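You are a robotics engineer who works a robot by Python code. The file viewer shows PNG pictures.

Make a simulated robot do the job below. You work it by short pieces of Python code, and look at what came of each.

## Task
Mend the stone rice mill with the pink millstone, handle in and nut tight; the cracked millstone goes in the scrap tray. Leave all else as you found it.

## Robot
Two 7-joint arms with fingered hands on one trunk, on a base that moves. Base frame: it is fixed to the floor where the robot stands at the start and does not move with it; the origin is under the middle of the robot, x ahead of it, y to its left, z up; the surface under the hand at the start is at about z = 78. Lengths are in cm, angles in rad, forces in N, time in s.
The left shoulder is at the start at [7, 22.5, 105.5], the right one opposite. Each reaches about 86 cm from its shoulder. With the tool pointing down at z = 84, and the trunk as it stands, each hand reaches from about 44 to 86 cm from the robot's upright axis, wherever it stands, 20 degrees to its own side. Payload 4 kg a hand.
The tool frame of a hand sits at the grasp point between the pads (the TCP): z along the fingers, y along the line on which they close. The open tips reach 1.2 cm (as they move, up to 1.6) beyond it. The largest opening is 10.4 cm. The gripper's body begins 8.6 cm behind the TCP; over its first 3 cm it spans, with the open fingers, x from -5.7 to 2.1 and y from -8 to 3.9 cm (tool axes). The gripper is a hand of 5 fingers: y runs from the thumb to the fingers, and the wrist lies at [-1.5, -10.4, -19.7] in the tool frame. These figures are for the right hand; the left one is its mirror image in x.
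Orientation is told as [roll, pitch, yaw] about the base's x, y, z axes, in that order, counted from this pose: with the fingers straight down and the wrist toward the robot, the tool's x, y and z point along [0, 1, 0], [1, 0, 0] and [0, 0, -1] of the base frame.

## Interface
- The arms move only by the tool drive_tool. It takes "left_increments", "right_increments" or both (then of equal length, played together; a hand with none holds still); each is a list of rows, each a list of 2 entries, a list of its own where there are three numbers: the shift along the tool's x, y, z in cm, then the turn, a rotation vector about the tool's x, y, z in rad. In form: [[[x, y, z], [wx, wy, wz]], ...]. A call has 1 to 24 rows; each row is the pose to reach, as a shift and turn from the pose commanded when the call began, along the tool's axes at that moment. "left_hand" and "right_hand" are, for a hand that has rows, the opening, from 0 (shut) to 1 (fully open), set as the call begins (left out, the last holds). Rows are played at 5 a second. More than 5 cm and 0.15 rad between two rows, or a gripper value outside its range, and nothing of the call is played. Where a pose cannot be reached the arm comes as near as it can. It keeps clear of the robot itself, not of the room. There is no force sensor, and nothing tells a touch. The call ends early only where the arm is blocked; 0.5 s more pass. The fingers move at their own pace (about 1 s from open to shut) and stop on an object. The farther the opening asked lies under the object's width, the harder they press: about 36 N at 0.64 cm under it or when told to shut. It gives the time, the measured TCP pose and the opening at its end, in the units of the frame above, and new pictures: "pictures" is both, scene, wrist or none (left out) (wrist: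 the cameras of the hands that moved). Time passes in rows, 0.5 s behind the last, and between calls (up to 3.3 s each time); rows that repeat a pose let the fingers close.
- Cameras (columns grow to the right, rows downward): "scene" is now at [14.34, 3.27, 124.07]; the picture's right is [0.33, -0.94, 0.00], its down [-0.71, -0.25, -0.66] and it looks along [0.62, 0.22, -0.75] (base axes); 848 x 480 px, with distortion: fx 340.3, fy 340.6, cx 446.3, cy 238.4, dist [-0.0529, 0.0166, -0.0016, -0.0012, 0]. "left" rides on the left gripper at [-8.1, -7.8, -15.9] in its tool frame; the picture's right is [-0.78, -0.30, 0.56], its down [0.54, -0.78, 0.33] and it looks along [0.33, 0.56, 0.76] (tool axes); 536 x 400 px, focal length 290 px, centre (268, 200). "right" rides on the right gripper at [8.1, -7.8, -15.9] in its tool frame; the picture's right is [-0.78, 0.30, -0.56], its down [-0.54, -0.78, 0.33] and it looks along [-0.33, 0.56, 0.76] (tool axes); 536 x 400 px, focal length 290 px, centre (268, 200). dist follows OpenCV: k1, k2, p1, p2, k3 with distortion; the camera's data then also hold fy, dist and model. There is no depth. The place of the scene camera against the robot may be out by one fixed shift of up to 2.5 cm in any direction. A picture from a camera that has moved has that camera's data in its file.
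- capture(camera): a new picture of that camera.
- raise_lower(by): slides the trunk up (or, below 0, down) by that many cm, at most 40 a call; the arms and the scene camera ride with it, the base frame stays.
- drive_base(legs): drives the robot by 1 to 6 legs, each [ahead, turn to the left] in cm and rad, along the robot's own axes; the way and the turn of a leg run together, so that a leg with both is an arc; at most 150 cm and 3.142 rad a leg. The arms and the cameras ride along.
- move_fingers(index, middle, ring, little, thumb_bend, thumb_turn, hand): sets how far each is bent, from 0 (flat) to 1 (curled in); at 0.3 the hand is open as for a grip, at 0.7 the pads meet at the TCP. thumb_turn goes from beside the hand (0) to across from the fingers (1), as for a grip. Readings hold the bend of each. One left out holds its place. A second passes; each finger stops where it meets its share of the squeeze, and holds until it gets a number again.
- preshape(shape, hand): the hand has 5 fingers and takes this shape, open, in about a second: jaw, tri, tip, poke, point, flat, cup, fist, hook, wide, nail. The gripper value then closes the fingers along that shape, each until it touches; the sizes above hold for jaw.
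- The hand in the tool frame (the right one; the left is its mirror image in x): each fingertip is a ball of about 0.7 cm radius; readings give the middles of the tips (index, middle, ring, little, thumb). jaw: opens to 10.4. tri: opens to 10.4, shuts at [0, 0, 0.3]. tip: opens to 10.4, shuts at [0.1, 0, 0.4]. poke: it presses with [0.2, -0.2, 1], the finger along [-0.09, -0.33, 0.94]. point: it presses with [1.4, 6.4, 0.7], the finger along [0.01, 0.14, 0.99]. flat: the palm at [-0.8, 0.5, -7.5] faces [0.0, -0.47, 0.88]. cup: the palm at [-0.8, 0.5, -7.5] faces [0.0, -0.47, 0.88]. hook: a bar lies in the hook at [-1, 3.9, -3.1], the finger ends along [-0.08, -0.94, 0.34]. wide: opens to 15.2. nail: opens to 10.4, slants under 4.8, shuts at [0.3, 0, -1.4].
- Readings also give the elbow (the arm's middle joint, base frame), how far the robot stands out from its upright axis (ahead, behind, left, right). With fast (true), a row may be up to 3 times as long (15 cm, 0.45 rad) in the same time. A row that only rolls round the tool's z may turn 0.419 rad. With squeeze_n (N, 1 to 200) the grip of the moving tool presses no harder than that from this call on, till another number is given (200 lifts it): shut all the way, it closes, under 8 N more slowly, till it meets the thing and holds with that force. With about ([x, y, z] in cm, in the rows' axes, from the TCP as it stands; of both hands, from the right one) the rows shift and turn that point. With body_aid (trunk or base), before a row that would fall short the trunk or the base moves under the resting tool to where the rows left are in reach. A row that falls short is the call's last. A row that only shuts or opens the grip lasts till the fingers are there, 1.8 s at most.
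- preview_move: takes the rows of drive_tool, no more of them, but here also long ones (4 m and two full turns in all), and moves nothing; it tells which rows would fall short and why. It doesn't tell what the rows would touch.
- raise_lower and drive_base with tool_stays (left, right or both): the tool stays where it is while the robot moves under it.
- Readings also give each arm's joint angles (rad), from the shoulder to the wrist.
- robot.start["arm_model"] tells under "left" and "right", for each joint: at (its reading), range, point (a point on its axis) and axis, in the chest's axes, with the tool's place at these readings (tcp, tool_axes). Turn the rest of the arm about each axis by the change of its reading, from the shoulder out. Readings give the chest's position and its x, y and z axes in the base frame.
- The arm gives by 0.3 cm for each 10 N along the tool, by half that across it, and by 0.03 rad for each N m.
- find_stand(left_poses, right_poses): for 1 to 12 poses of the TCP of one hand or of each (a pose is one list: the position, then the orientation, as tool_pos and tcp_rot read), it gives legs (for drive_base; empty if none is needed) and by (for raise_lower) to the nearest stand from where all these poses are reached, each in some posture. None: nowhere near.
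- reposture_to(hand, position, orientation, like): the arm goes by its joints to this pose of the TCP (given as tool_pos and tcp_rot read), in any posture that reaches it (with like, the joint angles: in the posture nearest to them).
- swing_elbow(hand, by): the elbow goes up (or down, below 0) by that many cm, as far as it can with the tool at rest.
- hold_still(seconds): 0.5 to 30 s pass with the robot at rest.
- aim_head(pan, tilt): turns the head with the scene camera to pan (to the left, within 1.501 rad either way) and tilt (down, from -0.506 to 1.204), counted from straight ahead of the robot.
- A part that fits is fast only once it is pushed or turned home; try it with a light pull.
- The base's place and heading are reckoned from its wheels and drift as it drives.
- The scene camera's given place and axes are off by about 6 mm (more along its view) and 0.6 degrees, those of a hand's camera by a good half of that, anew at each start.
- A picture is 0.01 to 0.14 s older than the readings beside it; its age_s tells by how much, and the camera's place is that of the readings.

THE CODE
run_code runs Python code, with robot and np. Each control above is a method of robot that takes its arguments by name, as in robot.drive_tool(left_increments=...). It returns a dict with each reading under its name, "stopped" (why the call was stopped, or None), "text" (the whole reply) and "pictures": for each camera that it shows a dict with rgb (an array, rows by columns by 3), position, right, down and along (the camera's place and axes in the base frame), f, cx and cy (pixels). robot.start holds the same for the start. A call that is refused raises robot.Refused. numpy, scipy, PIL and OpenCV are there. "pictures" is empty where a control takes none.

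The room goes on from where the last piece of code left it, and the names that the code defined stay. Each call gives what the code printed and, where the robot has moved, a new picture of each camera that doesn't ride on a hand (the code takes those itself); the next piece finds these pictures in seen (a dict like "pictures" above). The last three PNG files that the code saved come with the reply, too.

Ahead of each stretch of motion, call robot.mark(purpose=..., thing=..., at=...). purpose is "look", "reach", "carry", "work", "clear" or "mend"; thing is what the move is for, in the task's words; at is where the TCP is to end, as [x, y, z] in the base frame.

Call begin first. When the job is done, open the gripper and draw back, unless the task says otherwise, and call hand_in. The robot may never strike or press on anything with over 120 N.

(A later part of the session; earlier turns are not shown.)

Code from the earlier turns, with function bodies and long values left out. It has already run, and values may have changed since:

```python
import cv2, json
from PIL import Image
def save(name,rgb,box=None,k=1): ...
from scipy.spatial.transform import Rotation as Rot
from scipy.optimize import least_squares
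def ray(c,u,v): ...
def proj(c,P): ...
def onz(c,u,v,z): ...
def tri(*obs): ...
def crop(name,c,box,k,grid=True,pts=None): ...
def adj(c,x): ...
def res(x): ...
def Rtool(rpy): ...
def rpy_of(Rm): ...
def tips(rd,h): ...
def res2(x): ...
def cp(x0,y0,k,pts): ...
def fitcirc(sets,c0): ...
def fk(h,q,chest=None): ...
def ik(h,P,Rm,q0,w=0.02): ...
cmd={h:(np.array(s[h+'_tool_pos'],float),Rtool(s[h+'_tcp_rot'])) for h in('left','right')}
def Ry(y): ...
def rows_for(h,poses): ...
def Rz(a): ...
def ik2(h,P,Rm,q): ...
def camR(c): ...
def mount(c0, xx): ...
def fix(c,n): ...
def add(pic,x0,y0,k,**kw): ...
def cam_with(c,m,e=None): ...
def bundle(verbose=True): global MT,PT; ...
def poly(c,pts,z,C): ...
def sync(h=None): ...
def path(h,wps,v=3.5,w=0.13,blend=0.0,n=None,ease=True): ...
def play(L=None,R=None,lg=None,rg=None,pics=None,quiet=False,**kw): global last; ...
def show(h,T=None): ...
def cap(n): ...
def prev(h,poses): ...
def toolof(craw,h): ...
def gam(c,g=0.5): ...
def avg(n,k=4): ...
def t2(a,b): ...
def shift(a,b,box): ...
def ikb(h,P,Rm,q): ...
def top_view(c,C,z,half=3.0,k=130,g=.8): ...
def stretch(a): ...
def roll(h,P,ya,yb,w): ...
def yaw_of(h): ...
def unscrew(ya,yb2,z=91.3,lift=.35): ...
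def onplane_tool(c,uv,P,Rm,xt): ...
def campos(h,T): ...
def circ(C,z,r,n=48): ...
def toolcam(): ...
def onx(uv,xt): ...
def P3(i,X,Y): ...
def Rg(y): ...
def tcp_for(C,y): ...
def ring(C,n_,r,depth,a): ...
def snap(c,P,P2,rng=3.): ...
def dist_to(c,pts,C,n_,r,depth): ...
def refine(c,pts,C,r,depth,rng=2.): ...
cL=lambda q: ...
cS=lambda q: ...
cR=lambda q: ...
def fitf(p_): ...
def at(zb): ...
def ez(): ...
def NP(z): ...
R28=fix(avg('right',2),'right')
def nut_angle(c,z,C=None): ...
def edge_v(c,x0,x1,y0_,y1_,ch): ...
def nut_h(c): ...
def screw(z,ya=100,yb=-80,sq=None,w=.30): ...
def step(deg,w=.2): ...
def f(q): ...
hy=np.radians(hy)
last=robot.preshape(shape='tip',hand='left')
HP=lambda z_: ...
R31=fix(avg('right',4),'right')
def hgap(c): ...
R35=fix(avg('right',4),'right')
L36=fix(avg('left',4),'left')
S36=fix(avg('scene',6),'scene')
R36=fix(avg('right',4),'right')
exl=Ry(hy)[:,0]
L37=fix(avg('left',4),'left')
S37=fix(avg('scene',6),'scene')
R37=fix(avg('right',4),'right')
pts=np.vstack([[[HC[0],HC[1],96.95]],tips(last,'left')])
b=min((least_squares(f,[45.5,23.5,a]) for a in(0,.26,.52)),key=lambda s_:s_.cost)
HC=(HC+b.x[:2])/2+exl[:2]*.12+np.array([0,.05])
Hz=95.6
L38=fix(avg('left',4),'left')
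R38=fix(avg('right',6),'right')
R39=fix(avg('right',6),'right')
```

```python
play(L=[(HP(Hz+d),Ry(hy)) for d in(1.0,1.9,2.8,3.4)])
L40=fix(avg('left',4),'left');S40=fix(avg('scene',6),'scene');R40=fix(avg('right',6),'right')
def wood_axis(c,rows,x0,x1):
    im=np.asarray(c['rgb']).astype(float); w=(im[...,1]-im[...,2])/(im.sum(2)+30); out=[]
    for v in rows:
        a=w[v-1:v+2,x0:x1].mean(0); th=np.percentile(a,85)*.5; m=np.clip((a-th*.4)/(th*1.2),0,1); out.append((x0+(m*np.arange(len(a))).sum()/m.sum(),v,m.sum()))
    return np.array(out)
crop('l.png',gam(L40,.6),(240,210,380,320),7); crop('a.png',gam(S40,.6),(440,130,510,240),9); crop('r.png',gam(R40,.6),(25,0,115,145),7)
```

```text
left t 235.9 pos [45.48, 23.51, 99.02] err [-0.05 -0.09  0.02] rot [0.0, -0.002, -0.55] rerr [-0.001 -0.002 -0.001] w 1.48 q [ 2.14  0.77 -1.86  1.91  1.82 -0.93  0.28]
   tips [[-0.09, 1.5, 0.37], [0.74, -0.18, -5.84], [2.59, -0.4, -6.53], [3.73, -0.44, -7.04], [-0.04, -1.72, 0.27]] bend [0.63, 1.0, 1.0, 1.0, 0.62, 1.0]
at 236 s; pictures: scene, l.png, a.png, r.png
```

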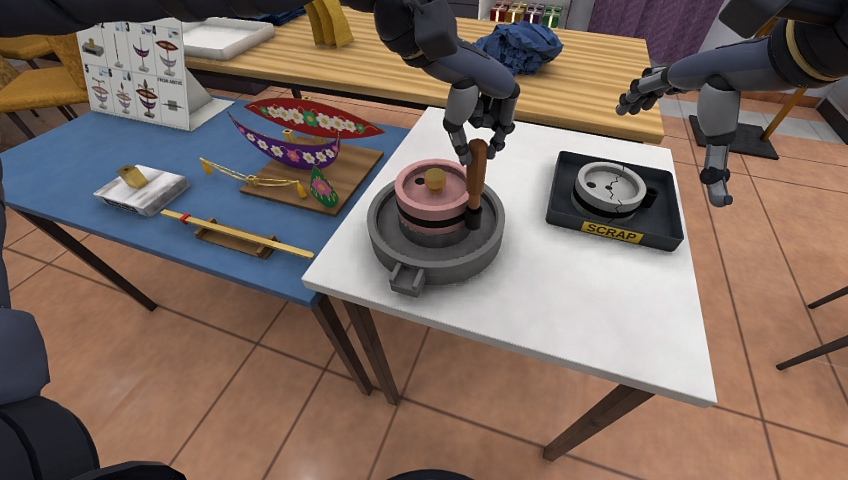

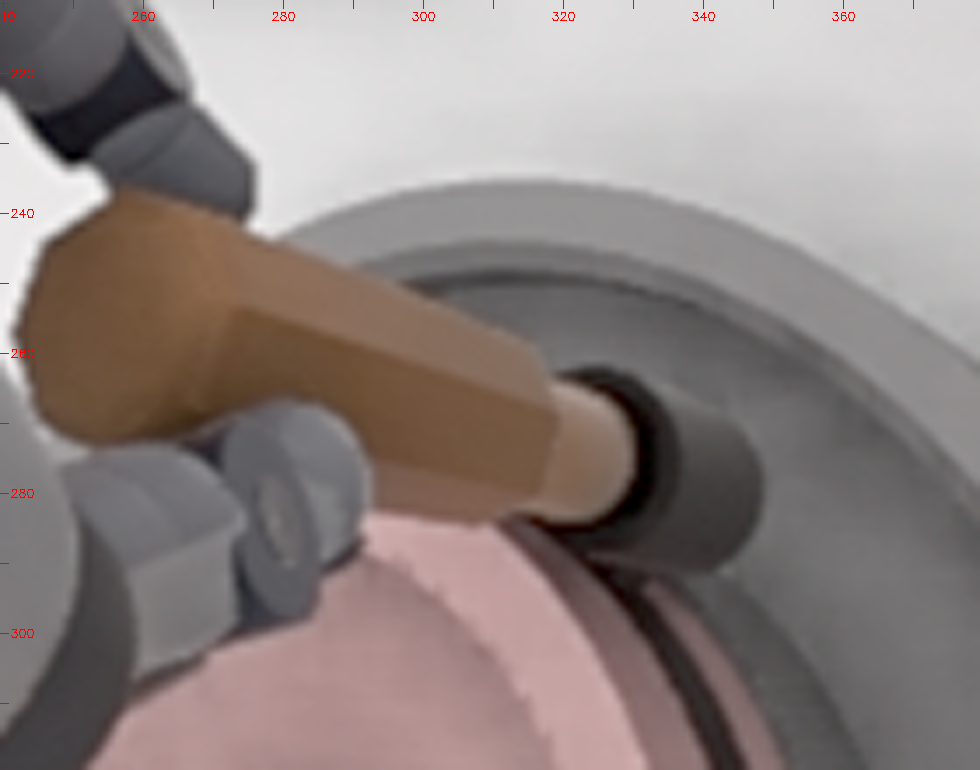

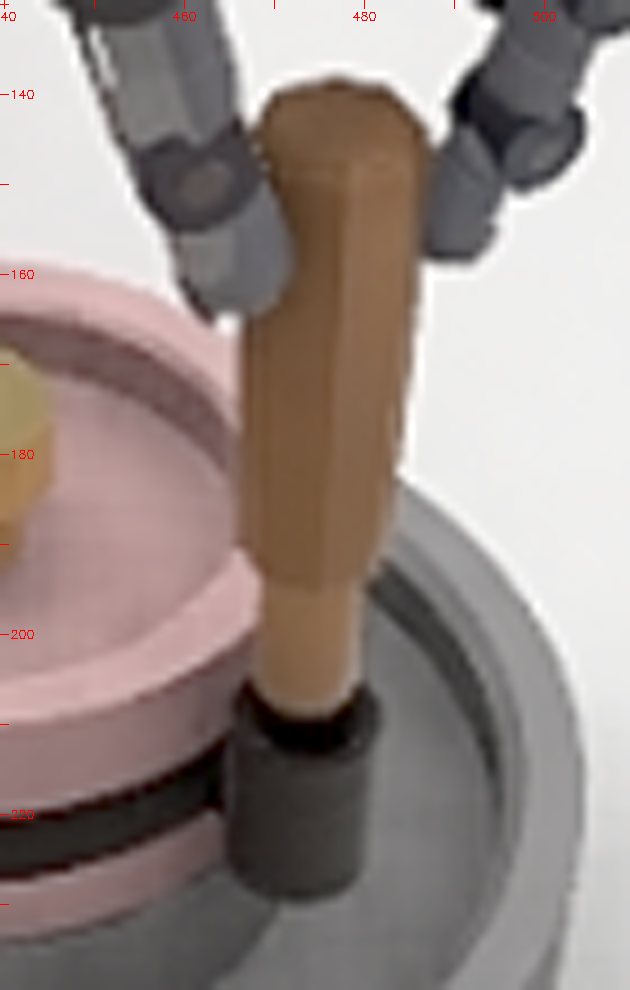

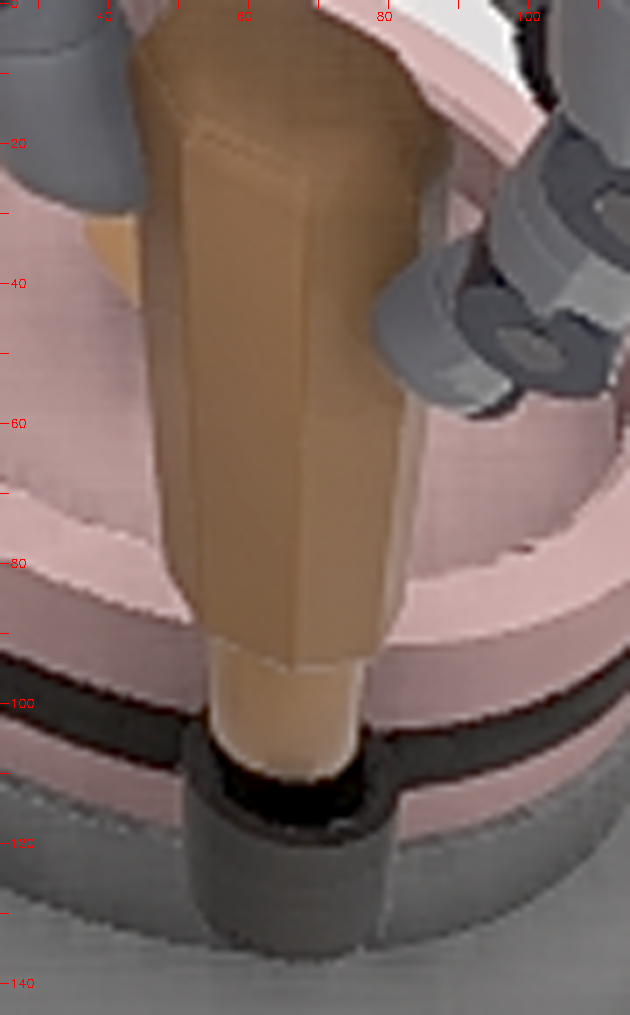

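```python
def plane(c,a,b): n=np.cross(ray(c,*a)[1],ray(c,*b)[1]); return n/np.linalg.norm(n)
ns=np.array([plane(S40,*cp(440,130,9,[(342,140),(311,620)])),plane(R40,*cp(25,0,7,[(291,105),(287,700)])),plane(L40,*cp(240,210,7,[(130,315),(575,453)]))])
t_=np.linalg.lstsq(ns[:,:2],-ns[:,2],rcond=None)[0]; print('lean',t_,ns@np.r_[t_,1])
def off(c,pa,pb,z):  # sideways offset socket - peg, as a plane constraint
    A=onz(c,*pa,z+0); Bq=onz(c,*pb,z-.65); n=np.cross(ray(c,*pa)[1],[0,0,1]); n/=np.linalg.norm(n); return n[:2],(Bq-A)@n
O=[off(S40,*cp(440,130,9,[(308,685),(304,720)]),90.2),off(R40,*cp(25,0,7,[(287,730),(291.5,775)]),90.2),off(L40,*cp(240,210,7,[(575,453),(607,460)]),90.2)]
d_=np.linalg.lstsq(np.array([o[0] for o in O]),[o[1] for o in O],rcond=None)[0]; print('offset',d_,O)
nh=np.r_[t_,1]; nh/=np.linalg.norm(nh); ax=np.cross(nh,[0,0,1]); Rc2=Rot.from_rotvec(ax).as_matrix()
P0,R0_=cmd['left']; tipP=P0-nh*8.8; Rh=Rc2@R0_; Pn_=tipP+np.r_[d_,0]+Rc2@(P0-tipP); print(P0,Pn_,rpy_of(Rh))
if np.linalg.norm(Pn_-P0)<.5:
    HC=Pn_[:2].copy()
    play(L=[(HP(Hz+d),Rh) for d in(3.2,2.7,2.0,1.3,.6,0.1)]+[(HP(Hz-.25)+[0,.05,0],Rh),(HP(Hz-.6)+[0,.12,0],Rh)])
    R41=fix(avg('right',6),'right'); print('pressed',hgap(R41))
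    play(L=[(HP(Hz-.25)+[0,.05,0],Rh),(HP(Hz),Rh),(HP(Hz+.2),Rh)])
    R42=fix(avg('right',6),'right'); print('pulled',hgap(R42))
    Image.fromarray(np.hstack([cv2.resize(np.asarray(gam(c,.7)['rgb'])[25:145,35:100],None,fx=7,fy=7,interpolation=cv2.INTER_CUBIC) for c in(R37,R41,R42)])).save('r.png')
```

```text
lean [-0.01504236  0.00746519] [-0.00159243  0.00041739  0.00135549]
offset [0.06022943 0.00490938] [(array([ 0.49149292, -0.87088157]), np.float64(-0.01490800557721795)), (array([ 0.97810342, -0.20811943]), np.float64(0.06872271560542671)), (array([ 0.269595 , -0.9629738]), np.float64(0.045555600654221505))]
[45.52931458 23.60093572 99.        ] [45.72189188 23.54016381 99.00124054] [-0.00148488  0.01672475 -0.54922069]
left t 237.8 pos [45.65, 23.54, 95.48] err [-0.07 -0.12  0.48] rot [-0.001, 0.011, -0.55] rerr [-0.003 -0.005 -0.001] w 1.49 q [ 2.09  0.77 -1.91  1.93  1.75 -0.87  0.31]
   tips [[-0.09, 1.5, 0.37], [0.74, -0.18, -5.84], [2.59, -0.4, -6.53], [3.73, -0.44, -7.04], [-0.1, -1.74, 0.28]] bend [0.63, 1.0, 1.0, 1.0, 0.62, 1.0]
pressed (np.float64(117.66), np.float64(136.52), np.float64(18.86))
left t 238.7 pos [45.8, 23.64, 95.84] err [0.08 0.1  0.04] rot [-0.002, 0.018, -0.549] rerr [0.    0.001 0.   ] w 1.48 q [ 2.1   0.76 -1.9   1.93  1.76 -0.88  0.3 ]
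   tips [[-0.09, 1.5, 0.37], [0.74, -0.18, -5.84], [2.59, -0.4, -6.53], [3.73, -0.44, -7.04], [-0.1, -1.74, 0.28]] bend [0.63, 1.0, 1.0, 1.0, 0.62, 1.0]
pulled (np.float64(117.35), np.float64(136.68), np.float64(19.33))
at 239 s; pictures: scene, r.png
```

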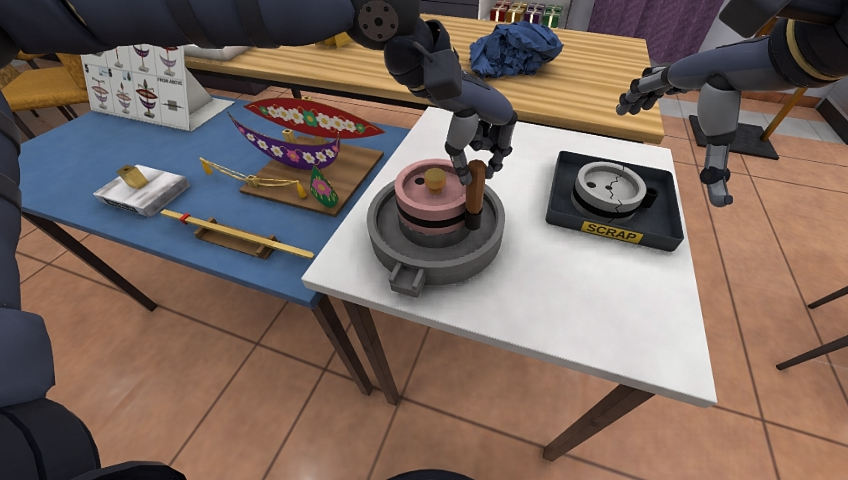

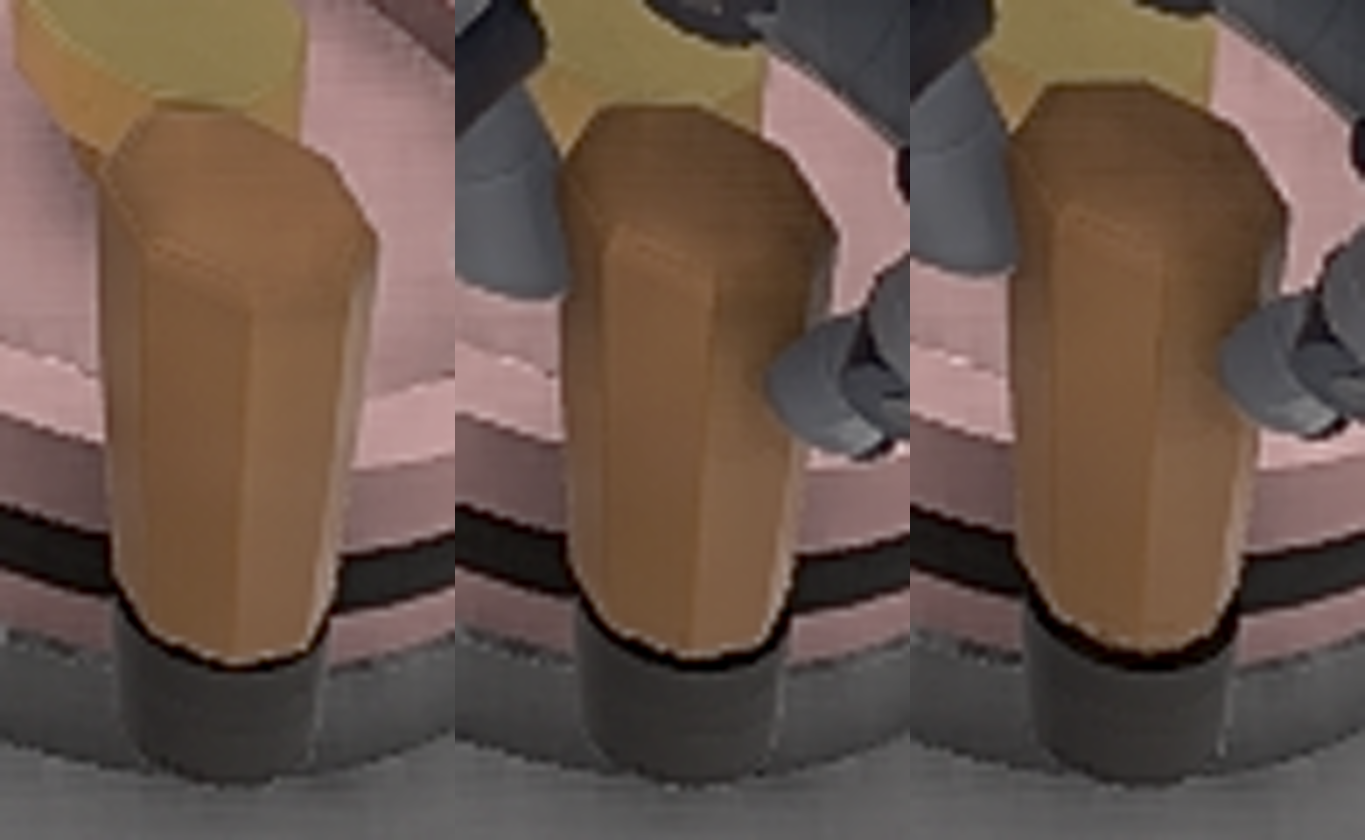

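```python
play(L=[(HP(Hz+d),Rh) for d in(1.1,2.1,3.0,3.5,3.1,2.4,1.6,.8,0.15)]+[(HP(Hz-.3)+[0,.06,0],Rh),(HP(Hz-.7)+[0,.14,0],Rh)])
Ra=fix(avg('right',8),'right')
play(L=[(HP(Hz-.35)+[0,.06,0],Rh),(HP(Hz-.12),Rh)])
Rb=fix(avg('right',8),'right'); seq=[Ra,Rb]
def meas(c,ref):
    return dict(shoulder=shift(ref,c,(52,110,80,120)),top=shift(ref,c,(52,36,78,46)),socket=shift(ref,c,(52,128,80,142)),finger=shift(ref,c,(70,74,86,90)))
print('pressed',meas(Ra,Rb))
for d in(-.04,.04,.12):
    play(L=[(HP(Hz+d),Rh)],quiet=True); c=fix(avg('right',8),'right'); seq.append(c); print(d,last['left_tool_pos'],meas(c,Rb))
Image.fromarray(np.hstack([cv2.resize(np.asarray(gam(c,.7)['rgb'])[25:145,42:92],None,fx=7,fy=7,interpolation=cv2.INTER_CUBIC) for c in seq])).save('r.png')
```

```text
left t 241.4 pos [45.68, 23.53, 95.49] err [-0.04 -0.15  0.59] rot [0.0, 0.012, -0.55] rerr [-0.001 -0.005 -0.001] w 1.49 q [ 2.1   0.77 -1.92  1.94  1.75 -0.86  0.31]
   tips [[-0.09, 1.5, 0.37], [0.74, -0.18, -5.84], [2.59, -0.4, -6.53], [3.73, -0.44, -7.04], [-0.1, -1.74, 0.28]] bend [0.63, 1.0, 1.0, 1.0, 0.62, 1.0]
left t 241.9 pos [45.7, 23.5, 95.54] err [-0.02 -0.04  0.06] rot [-0.001, 0.016, -0.549] rerr [ 0.    -0.001  0.   ] w 1.48 q [ 2.1   0.76 -1.92  1.93  1.75 -0.87  0.31]
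   tips [[-0.09, 1.5, 0.37], [0.74, -0.18, -5.84], [2.59, -0.4, -6.53], [3.73, -0.44, -7.04], [-0.1, -1.74, 0.28]] bend [0.63, 1.0, 1.0, 1.0, 0.62, 1.0]
pressed {'shoulder': array([0.57, 0.07], dtype=float32), 'top': array([0.86, 0.46], dtype=float32), 'socket': array([0.9 , 0.15], dtype=float32), 'finger': array([0.92, 0.82], dtype=float32)}
-0.04 [45.68, 23.46, 95.59] {'shoulder': array([0.05, 0.16], dtype=float32), 'top': array([0.07, 0.3 ], dtype=float32), 'socket': array([0.05, 0.19], dtype=float32), 'finger': array([0.27, 0.96], dtype=float32)}
0.04 [45.71, 23.48, 95.64] {'shoulder': array([-0.  ,  0.03], dtype=float32), 'top': array([ 0.6 , -0.14], dtype=float32), 'socket': array([-0.11,  0.2 ], dtype=float32), 'finger': array([0.71, 0.88], dtype=float32)}
0.12 [45.82, 23.61, 95.64] {'shoulder': array([ 0.31, -0.27], dtype=float32), 'top': array([ 0.92, -0.78], dtype=float32), 'socket': array([0.1, 0.2], dtype=float32), 'finger': array([ 1.56, -0.11], dtype=float32)}
at 243 s; pictures: scene, r.png
```

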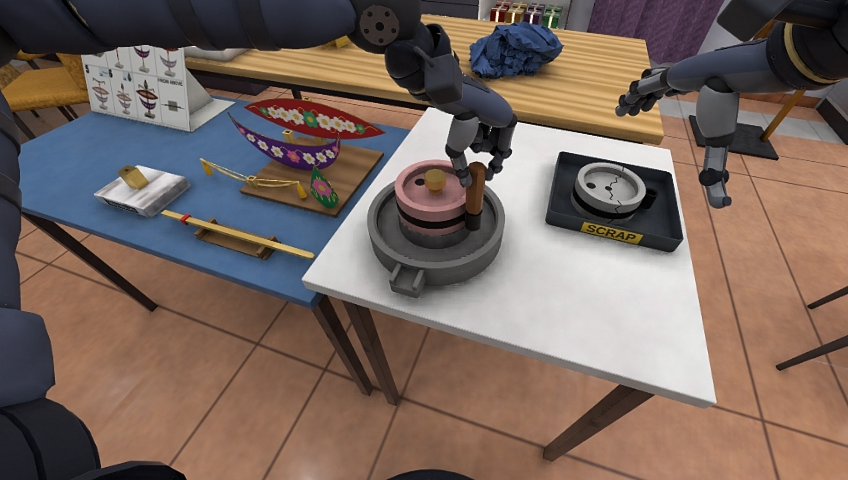

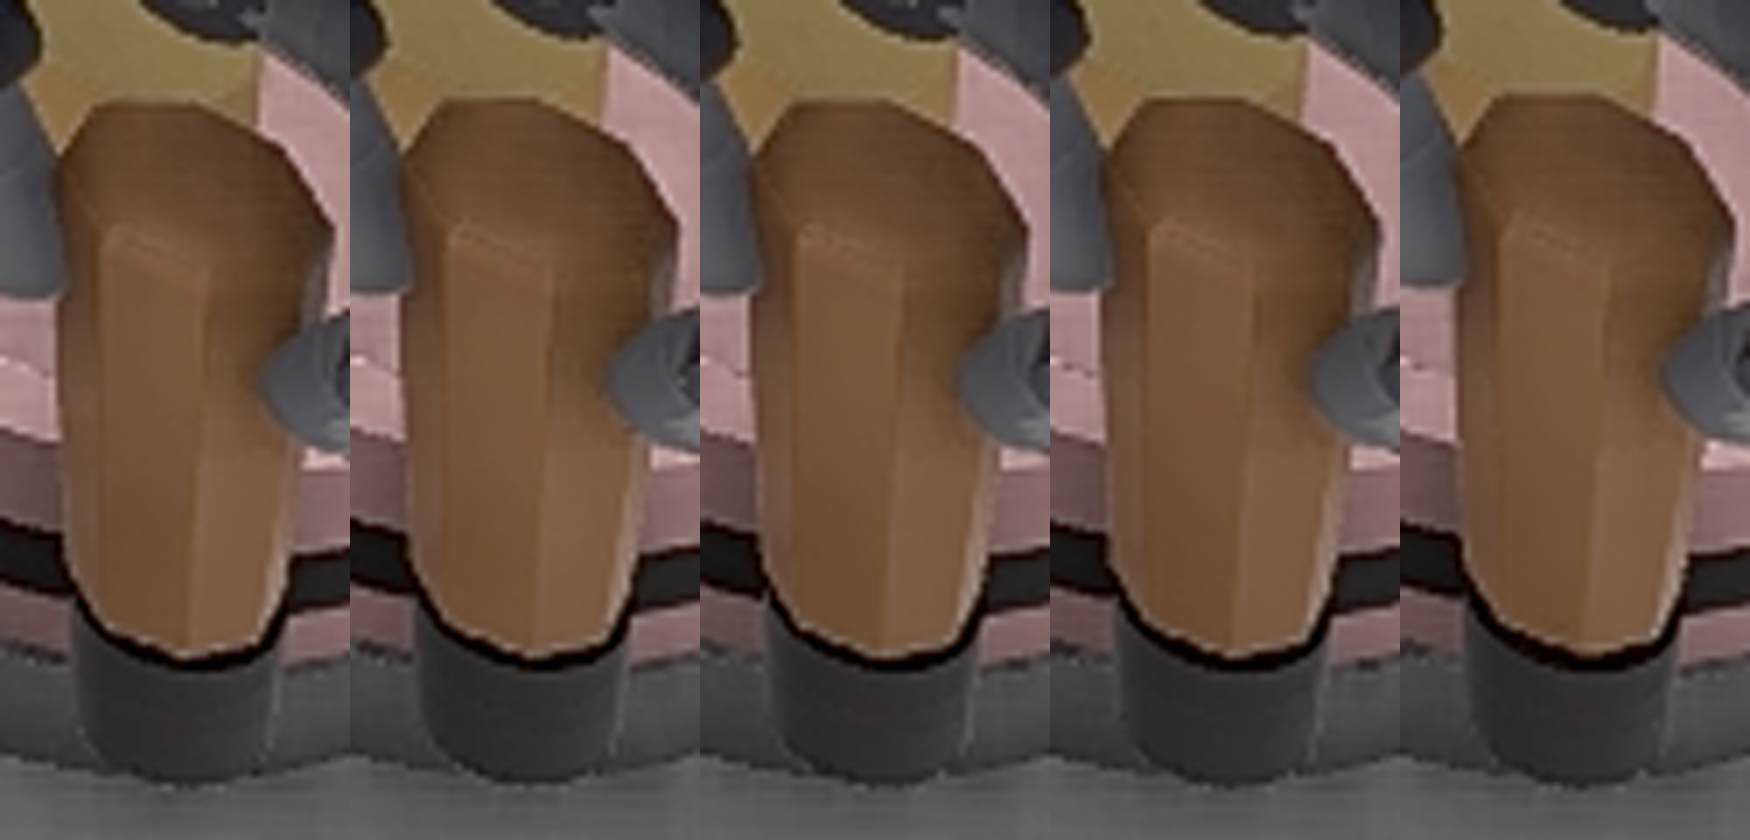

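```python
print(cmd['left'], HC, Hz, hy)
print(last['text'][:2500])
from PIL import Image
for n in ('left','right','scene'):
    c=robot.capture(camera=n)['pictures'][n]
    Image.fromarray(c['rgb']).resize((c['rgb'].shape[1]*2,c['rgb'].shape[0]*2),Image.LANCZOS).save(f'now_{n}.png')
```

```text
(array([45.72189188, 23.54016381, 95.72      ]), array([[ 0.52200093,  0.85281231, -0.01503953],
       [ 0.85294362, -0.52194968,  0.00746378],
       [-0.00148467, -0.01672397, -0.99985904]])) [45.72189188 23.54016381] 95.6 -0.549208269568536
clock: 243.0
left_tool_pos: [45.82, 23.61, 95.64]
left_tcp_rot: [-0.001, 0.016, -0.548]
left_grip_width: 1.48
left_shape: tip
left_bend: [0.63, 1.0, 1.0, 1.0, 0.62, 1.0]
left_fingertips: [[-0.09, 1.5, 0.37], [0.74, -0.18, -5.84], [2.59, -0.4, -6.53], [3.73, -0.44, -7.04], [-0.1, -1.74, 0.28]]
left_joint angles: [2.1, 0.761, -1.913, 1.929, 1.758, -0.871, 0.307]
left_elbow: [14.82, 50.34, 117.46]
right_tool_pos: [53.07, 5.04, 101.92]
right_tcp_rot: [0.0, -0.003, 0.801]
right_grip_width: 15.14
right_shape: wide
right_bend: [0.15, 0.16, 0.13, 0.0, 0.0, 1.0]
right_fingertips: [[0.62, 8.23, -1.37], [-1.11, 8.3, -1.33], [-2.76, 8.46, -1.69], [-4.61, 7.7, -3.82], [0.01, -8.33, -1.47]]
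right_joint angles: [1.805, 0.773, -1.346, 1.909, -1.682, 1.367, -2.461]
right_elbow: [42.91, -32.67, 111.84]
left joints allow a turn about the tool's z of: [2.967, -3.142]
trunk travel left (down, up): [-55.0, 39.0]
robot x, y, heading: [0.21, 0.22, 0.3]
stands out: [62.2, 27.0, 51.2, 51.2]
chest position: [0.13, 0.06, 105.66]
chest axes: [[0.9546, 0.2977, -0.0002], [-0.2977, 0.9546, 0.0], [0.0002, 0.0, 1.0]]
head pan, tilt: [0.335, 0.848]
at 243 s; pictures: now_left.png, now_right.png, now_scene.png
```

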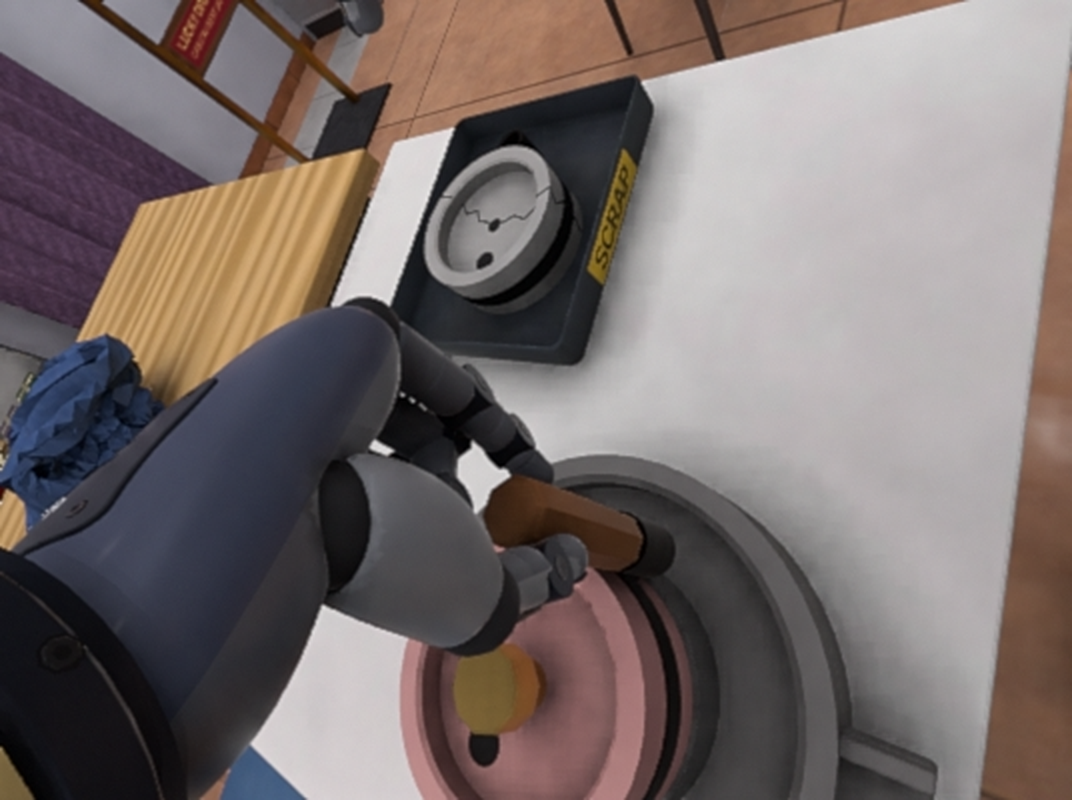

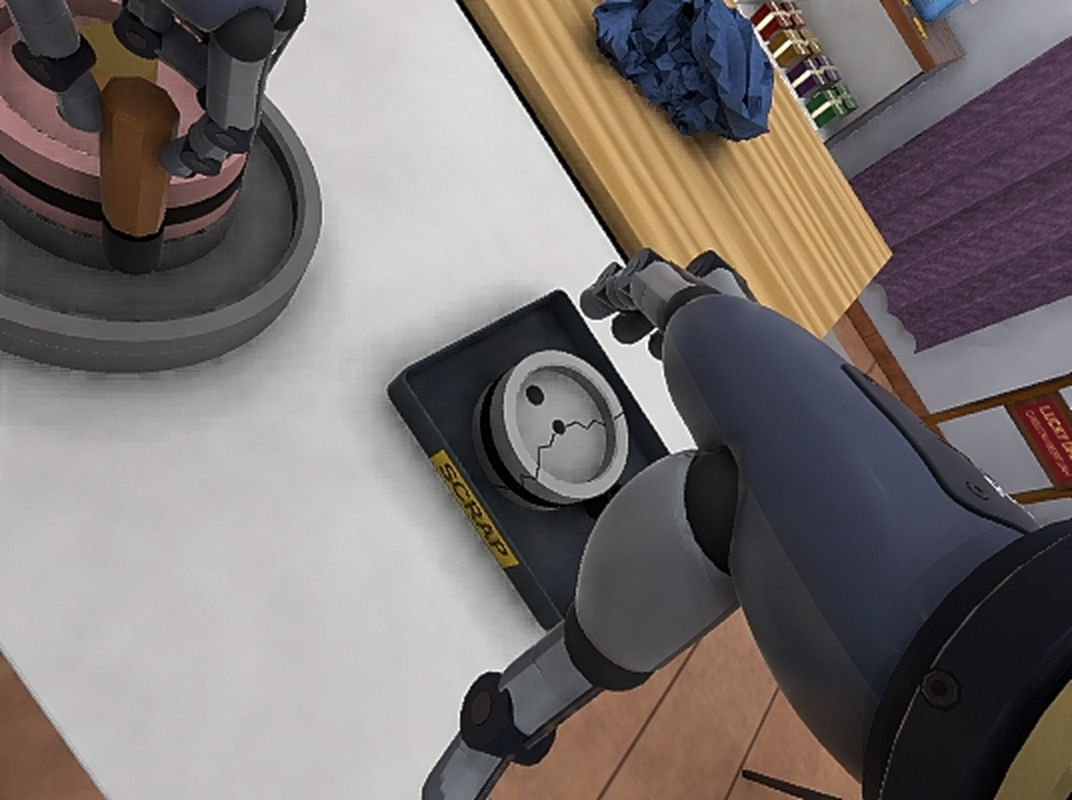

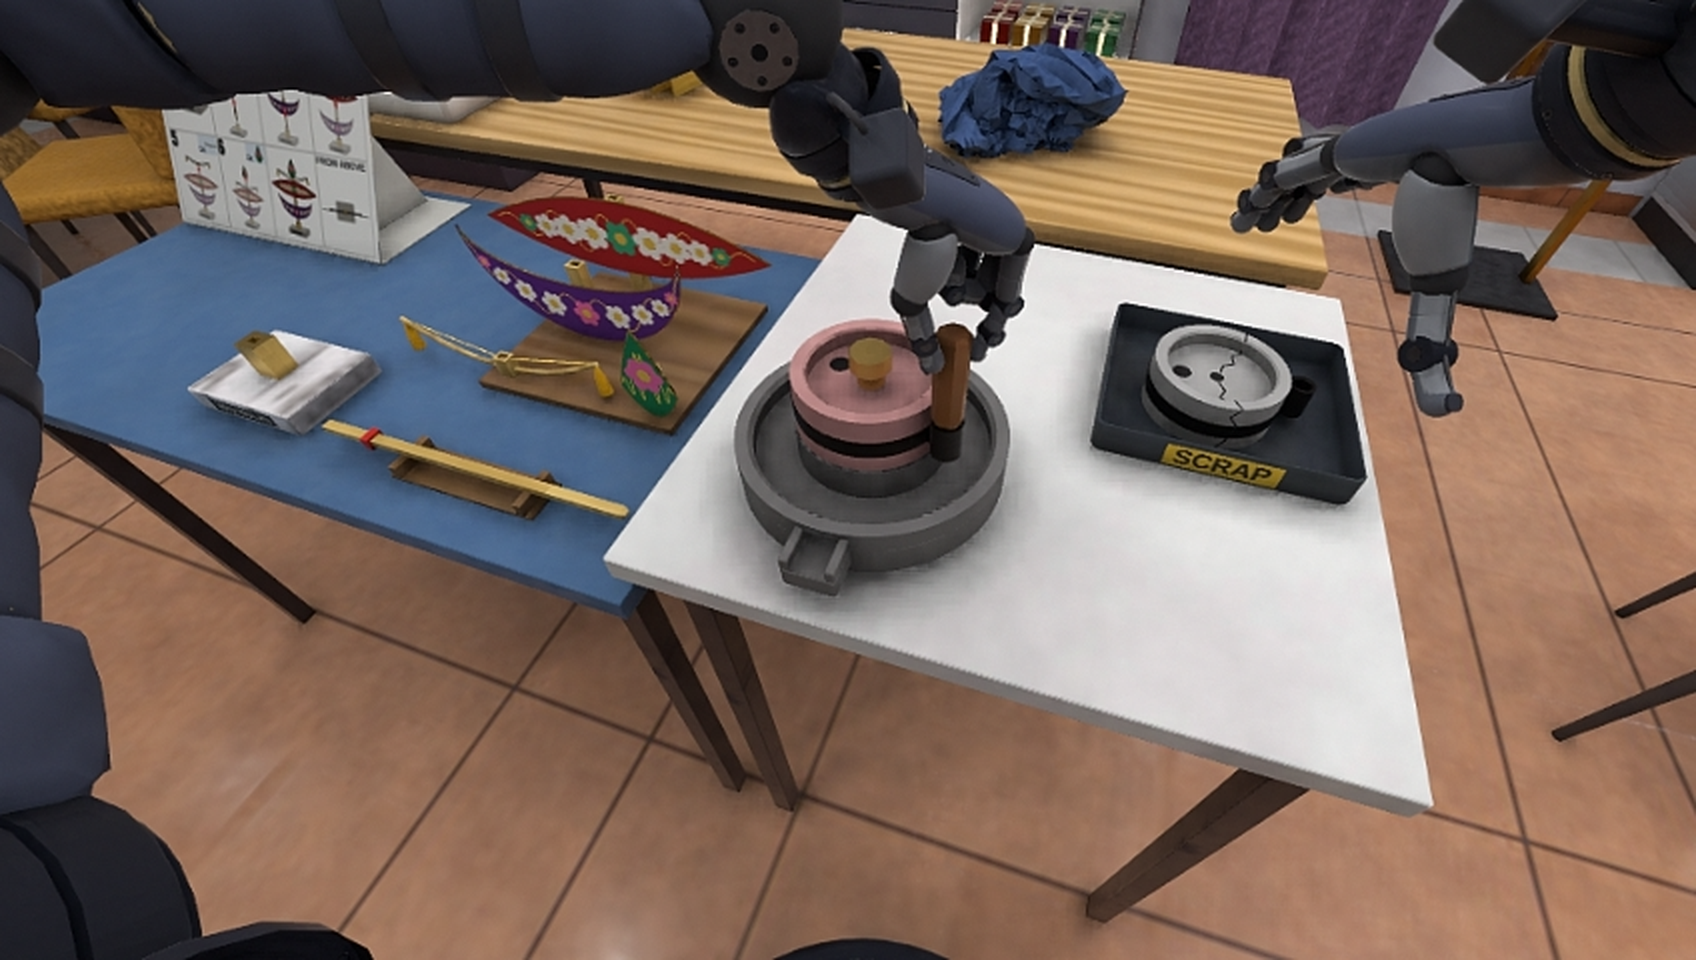

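```python
robot.mark(purpose="work",thing="handle",at=[HC[0],HC[1],Hz-0.25])
play(L=[(HP(Hz-0.25),Rh)],quiet=True)
robot.mark(purpose="reach",thing="handle",at=[45.6,23.55,98.7])
play(L=[(HP(Hz-0.25),Rh)]*2,lg=0.45,quiet=True)
play(L=path('left',[([45.6,23.55,98.7],Rh)],v=2.0))
cr=fix(avg('right',6),'right'); cl=fix(avg('left',4),'left'); cs=fix(avg('scene',4),'scene')
print(hgap(cr))
P=np.array([[45.55,23.55,96.95]])
crop('a.png',cr,(20,10,120,150),7,pts=[proj(cr,P[0])])
crop('b.png',cl,(210,200,360,330),6,pts=[proj(cl,P[0])])
crop('c.png',cs,(420,130,530,240),8,pts=[proj(cs,P[0])])
ref0=cr
```

```text
left t 246.4 pos [45.65, 23.42, 98.79] err [ 0.05 -0.13  0.09] rot [-0.003, 0.017, -0.548] rerr [-0.001  0.001  0.001] w 4.66 q [ 2.13  0.76 -1.86  1.9   1.82 -0.94  0.28]
   tips [[-0.06, 2.98, 0.33], [0.86, -0.34, -4.71], [2.57, -0.72, -5.59], [3.52, -0.79, -6.2], [0.04, -3.21, 0.33]] bend [0.52, 0.93, 0.95, 0.96, 0.5, 1.0]
(np.float64(118.49), np.float64(136.73), np.float64(18.24))
Traceback (most recent call last):
  File "code85", line 9, in <module>
    crop('a.png',cr,(20,10,120,150),7,pts=[proj(cr,P[0])])
    ~~~~^^^^^^^^^^^^^^^^^^^^^^^^^^^^^^^^^^^^^^^^^^^^^^^^^^
  File "code2", line 41, in crop
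    cv2.circle(a,(int((q[0]-x0+.5)*k),int((q[1]-y0+.5)*k)),1,(0,255,0),-1)
                  ~~~^^^^^^^^^^^^^^^^
TypeError: only length-1 arrays can be converted to Python scalars
at 246 s; pictures: scene
```

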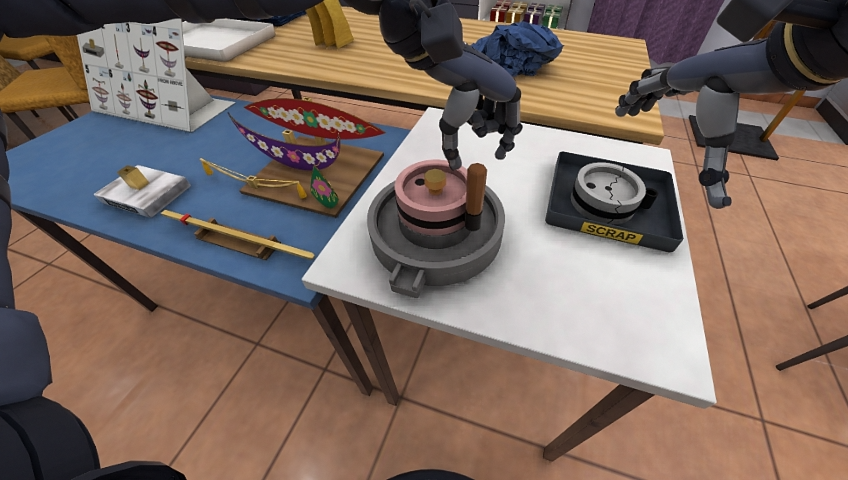

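```python
ref0=cr
th=np.linspace(0,2*np.pi,16,endpoint=False)
def ring(c0,r,z): return np.stack([c0[0]+r*np.cos(th),c0[1]+r*np.sin(th),np.full(16,z)],1)
P=np.concatenate([[[45.55,23.55,96.95]],ring((45.55,23.55),0.9,96.95)])
def g(c):
    d=dict(c); d['rgb']=(255*(c['rgb']/255.)**0.6).astype(np.uint8); return d
crop('a.png',g(cr),(20,10,120,150),7,pts=proj(cr,P))
crop('b.png',g(cl),(210,200,360,330),6,pts=proj(cl,P))
crop('c.png',g(cs),(420,130,530,240),8,pts=proj(cs,P))
```

```text
at 246 s; pictures: a.png, b.png, c.png
```

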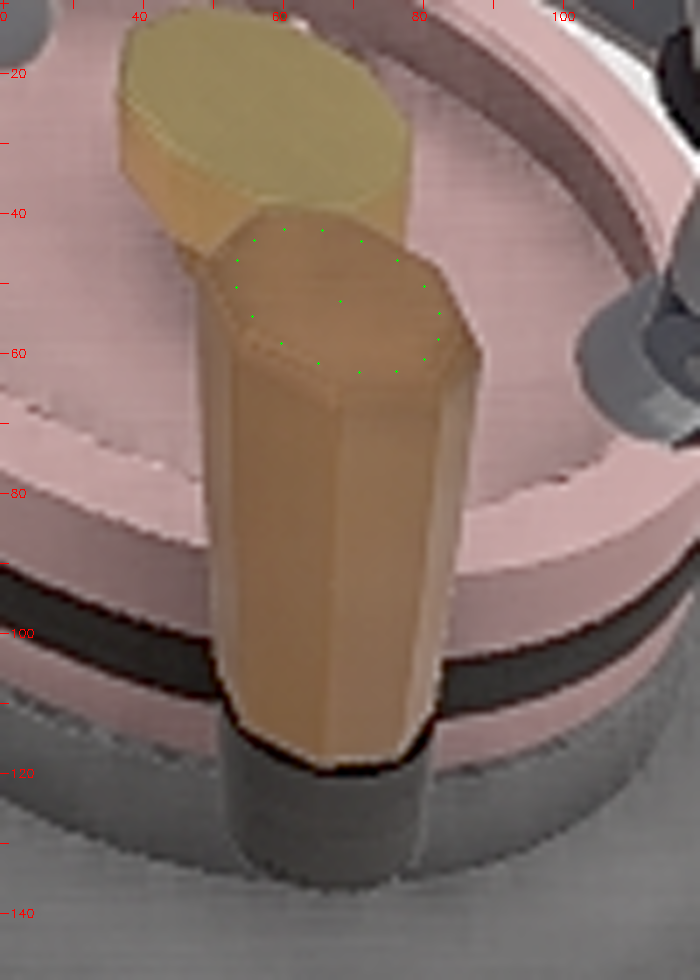

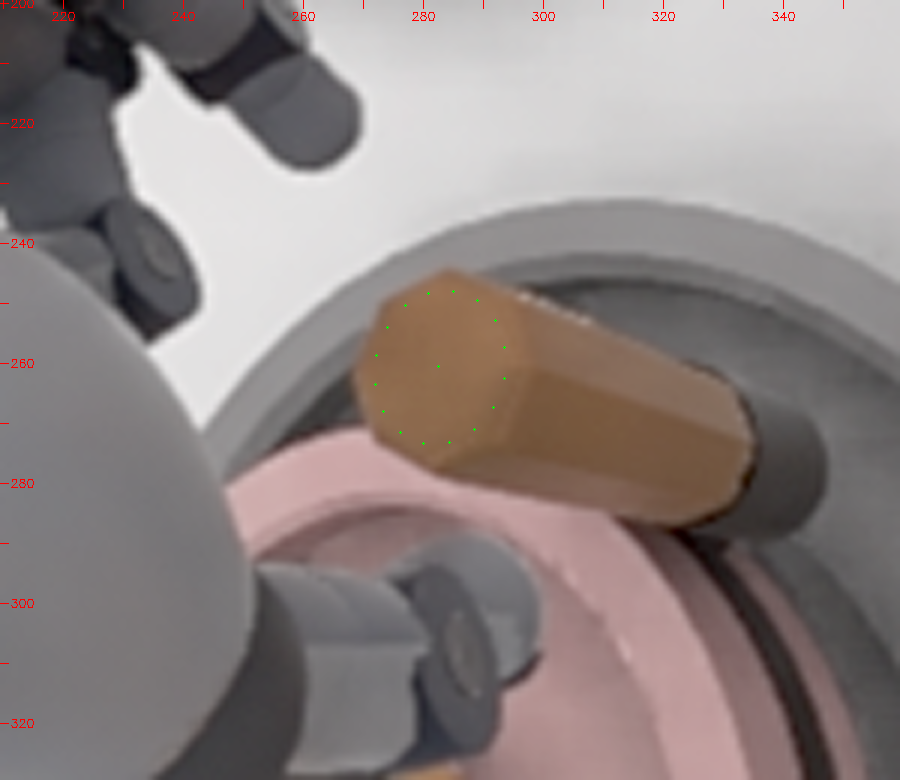

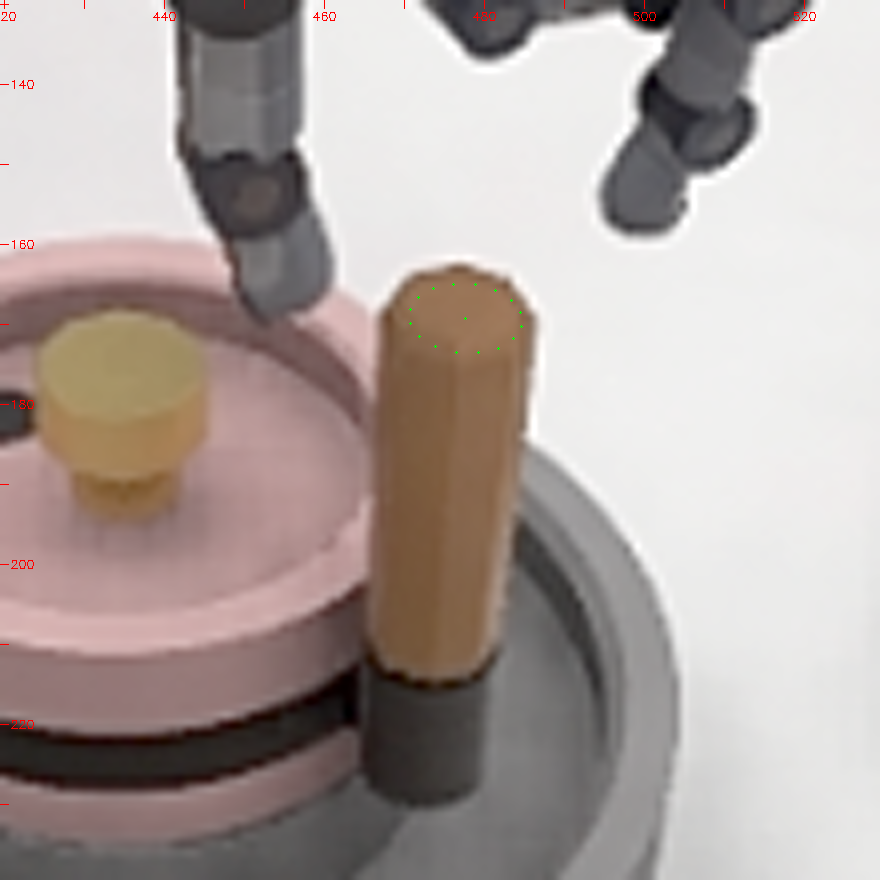

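```python
PC=np.array([45.57,23.66]); PP=lambda z:np.array([PC[0],PC[1],z])
robot.mark(purpose="work",thing="handle",at=[PC[0],PC[1],96.8])
play(L=[(PP(98.7),Rh)]*2+[(PP(98.5),Rh)],lg=0.0,squeeze_n=36,quiet=True)
print(last['left_grip_width'])
play(L=[(PP(z),Rh) for z in (98.1,97.8,97.5,97.2)])
print(tips(last,'left')[[0,4]].round(2))
cr=fix(avg('right',6),'right'); cl=fix(avg('left',4),'left')
print(hgap(cr),meas(cr,ref0))
crop('a.png',g(cr),(20,10,120,150),7,pts=proj(cr,P))
crop('b.png',g(cl),(210,200,360,330),6,pts=proj(cl,P))
```

```text
2.27
left t 249.0 pos [45.41, 23.32, 98.01] err [-0.16 -0.34  0.81] rot [0.0, 0.008, -0.548] rerr [-0.003 -0.008  0.001] w 0.0 q [ 2.14  0.76 -1.89  1.92  1.81 -0.9   0.29]
   tips [[-0.16, 0.21, 0.36], [0.87, -0.42, -5.37], [2.45, -0.7, -6.17], [3.64, -0.75, -6.67], [0.27, -0.63, 0.27]] bend [0.7, 0.97, 0.99, 1.0, 0.7, 1.0]
[[45.5  23.08 97.65]
 [45.01 23.88 97.75]]
Traceback (most recent call last):
  File "code87", line 8, in <module>
    print(hgap(cr),meas(cr,ref0))
                   ~~~~^^^^^^^^^
  File "code83", line 7, in meas
    return dict(shoulder=shift(ref,c,(52,110,80,120)),top=shift(ref,c,(52,36,78,46)),socket=shift(ref,c,(52,128,80,142)),finger=shift(ref,c,(70,74,86,90)))
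                                                          ~~~~~^^^^^^^^^^^^^^^^^^^^^
  File "code25", line 7, in shift
    Wm=np.eye(2,3,dtype=np.float32); cv2.findTransformECC(g(a),g(b),Wm,cv2.MOTION_TRANSLATION,(3,200,1e-6),None,1); return Wm[:,2].round(2)
                                     ~~~~~~~~~~~~~~~~~~~~^^^^^^^^^^^^^^^^^^^^^^^^^^^^^^^^^^^^^^^^^^^^^^^^^^^^^^^^^
cv2.error: OpenCV(4.12.0) /io/opencv/modules/video/src/ecc.cpp:589: error: (-7:Iterations do not converge) The algorithm stopped before its convergence. The correlation is going to be minimized. Images may be uncorrelated or non-overlapped in function 'findTransformECC'
at 249 s; pictures: scene
```

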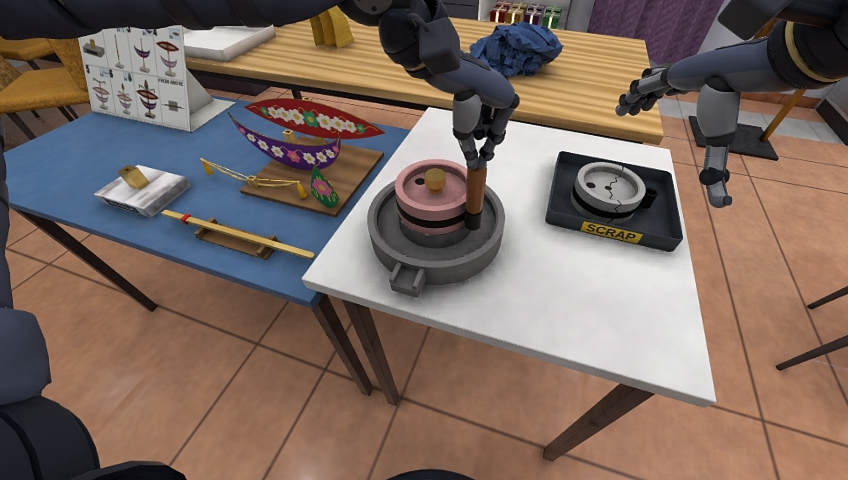

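```python
print(hgap(cr),shift(ref0,cr,(52,110,80,120)),shift(ref0,cr,(52,128,80,142)))
crop('a.png',g(cr),(20,10,120,150),7,pts=proj(cr,P))
crop('b.png',g(cl),(210,200,360,330),6,pts=proj(cl,P))
cs=fix(avg('scene',4),'scene')
crop('c.png',g(cs),(420,130,530,240),8,pts=proj(cs,P))
```

```text
(np.float64(117.19), np.float64(136.35), np.float64(19.16)) [ 1.84 -0.9 ] [ 1.12 -0.41]
at 249 s; pictures: a.png, b.png, c.png
```

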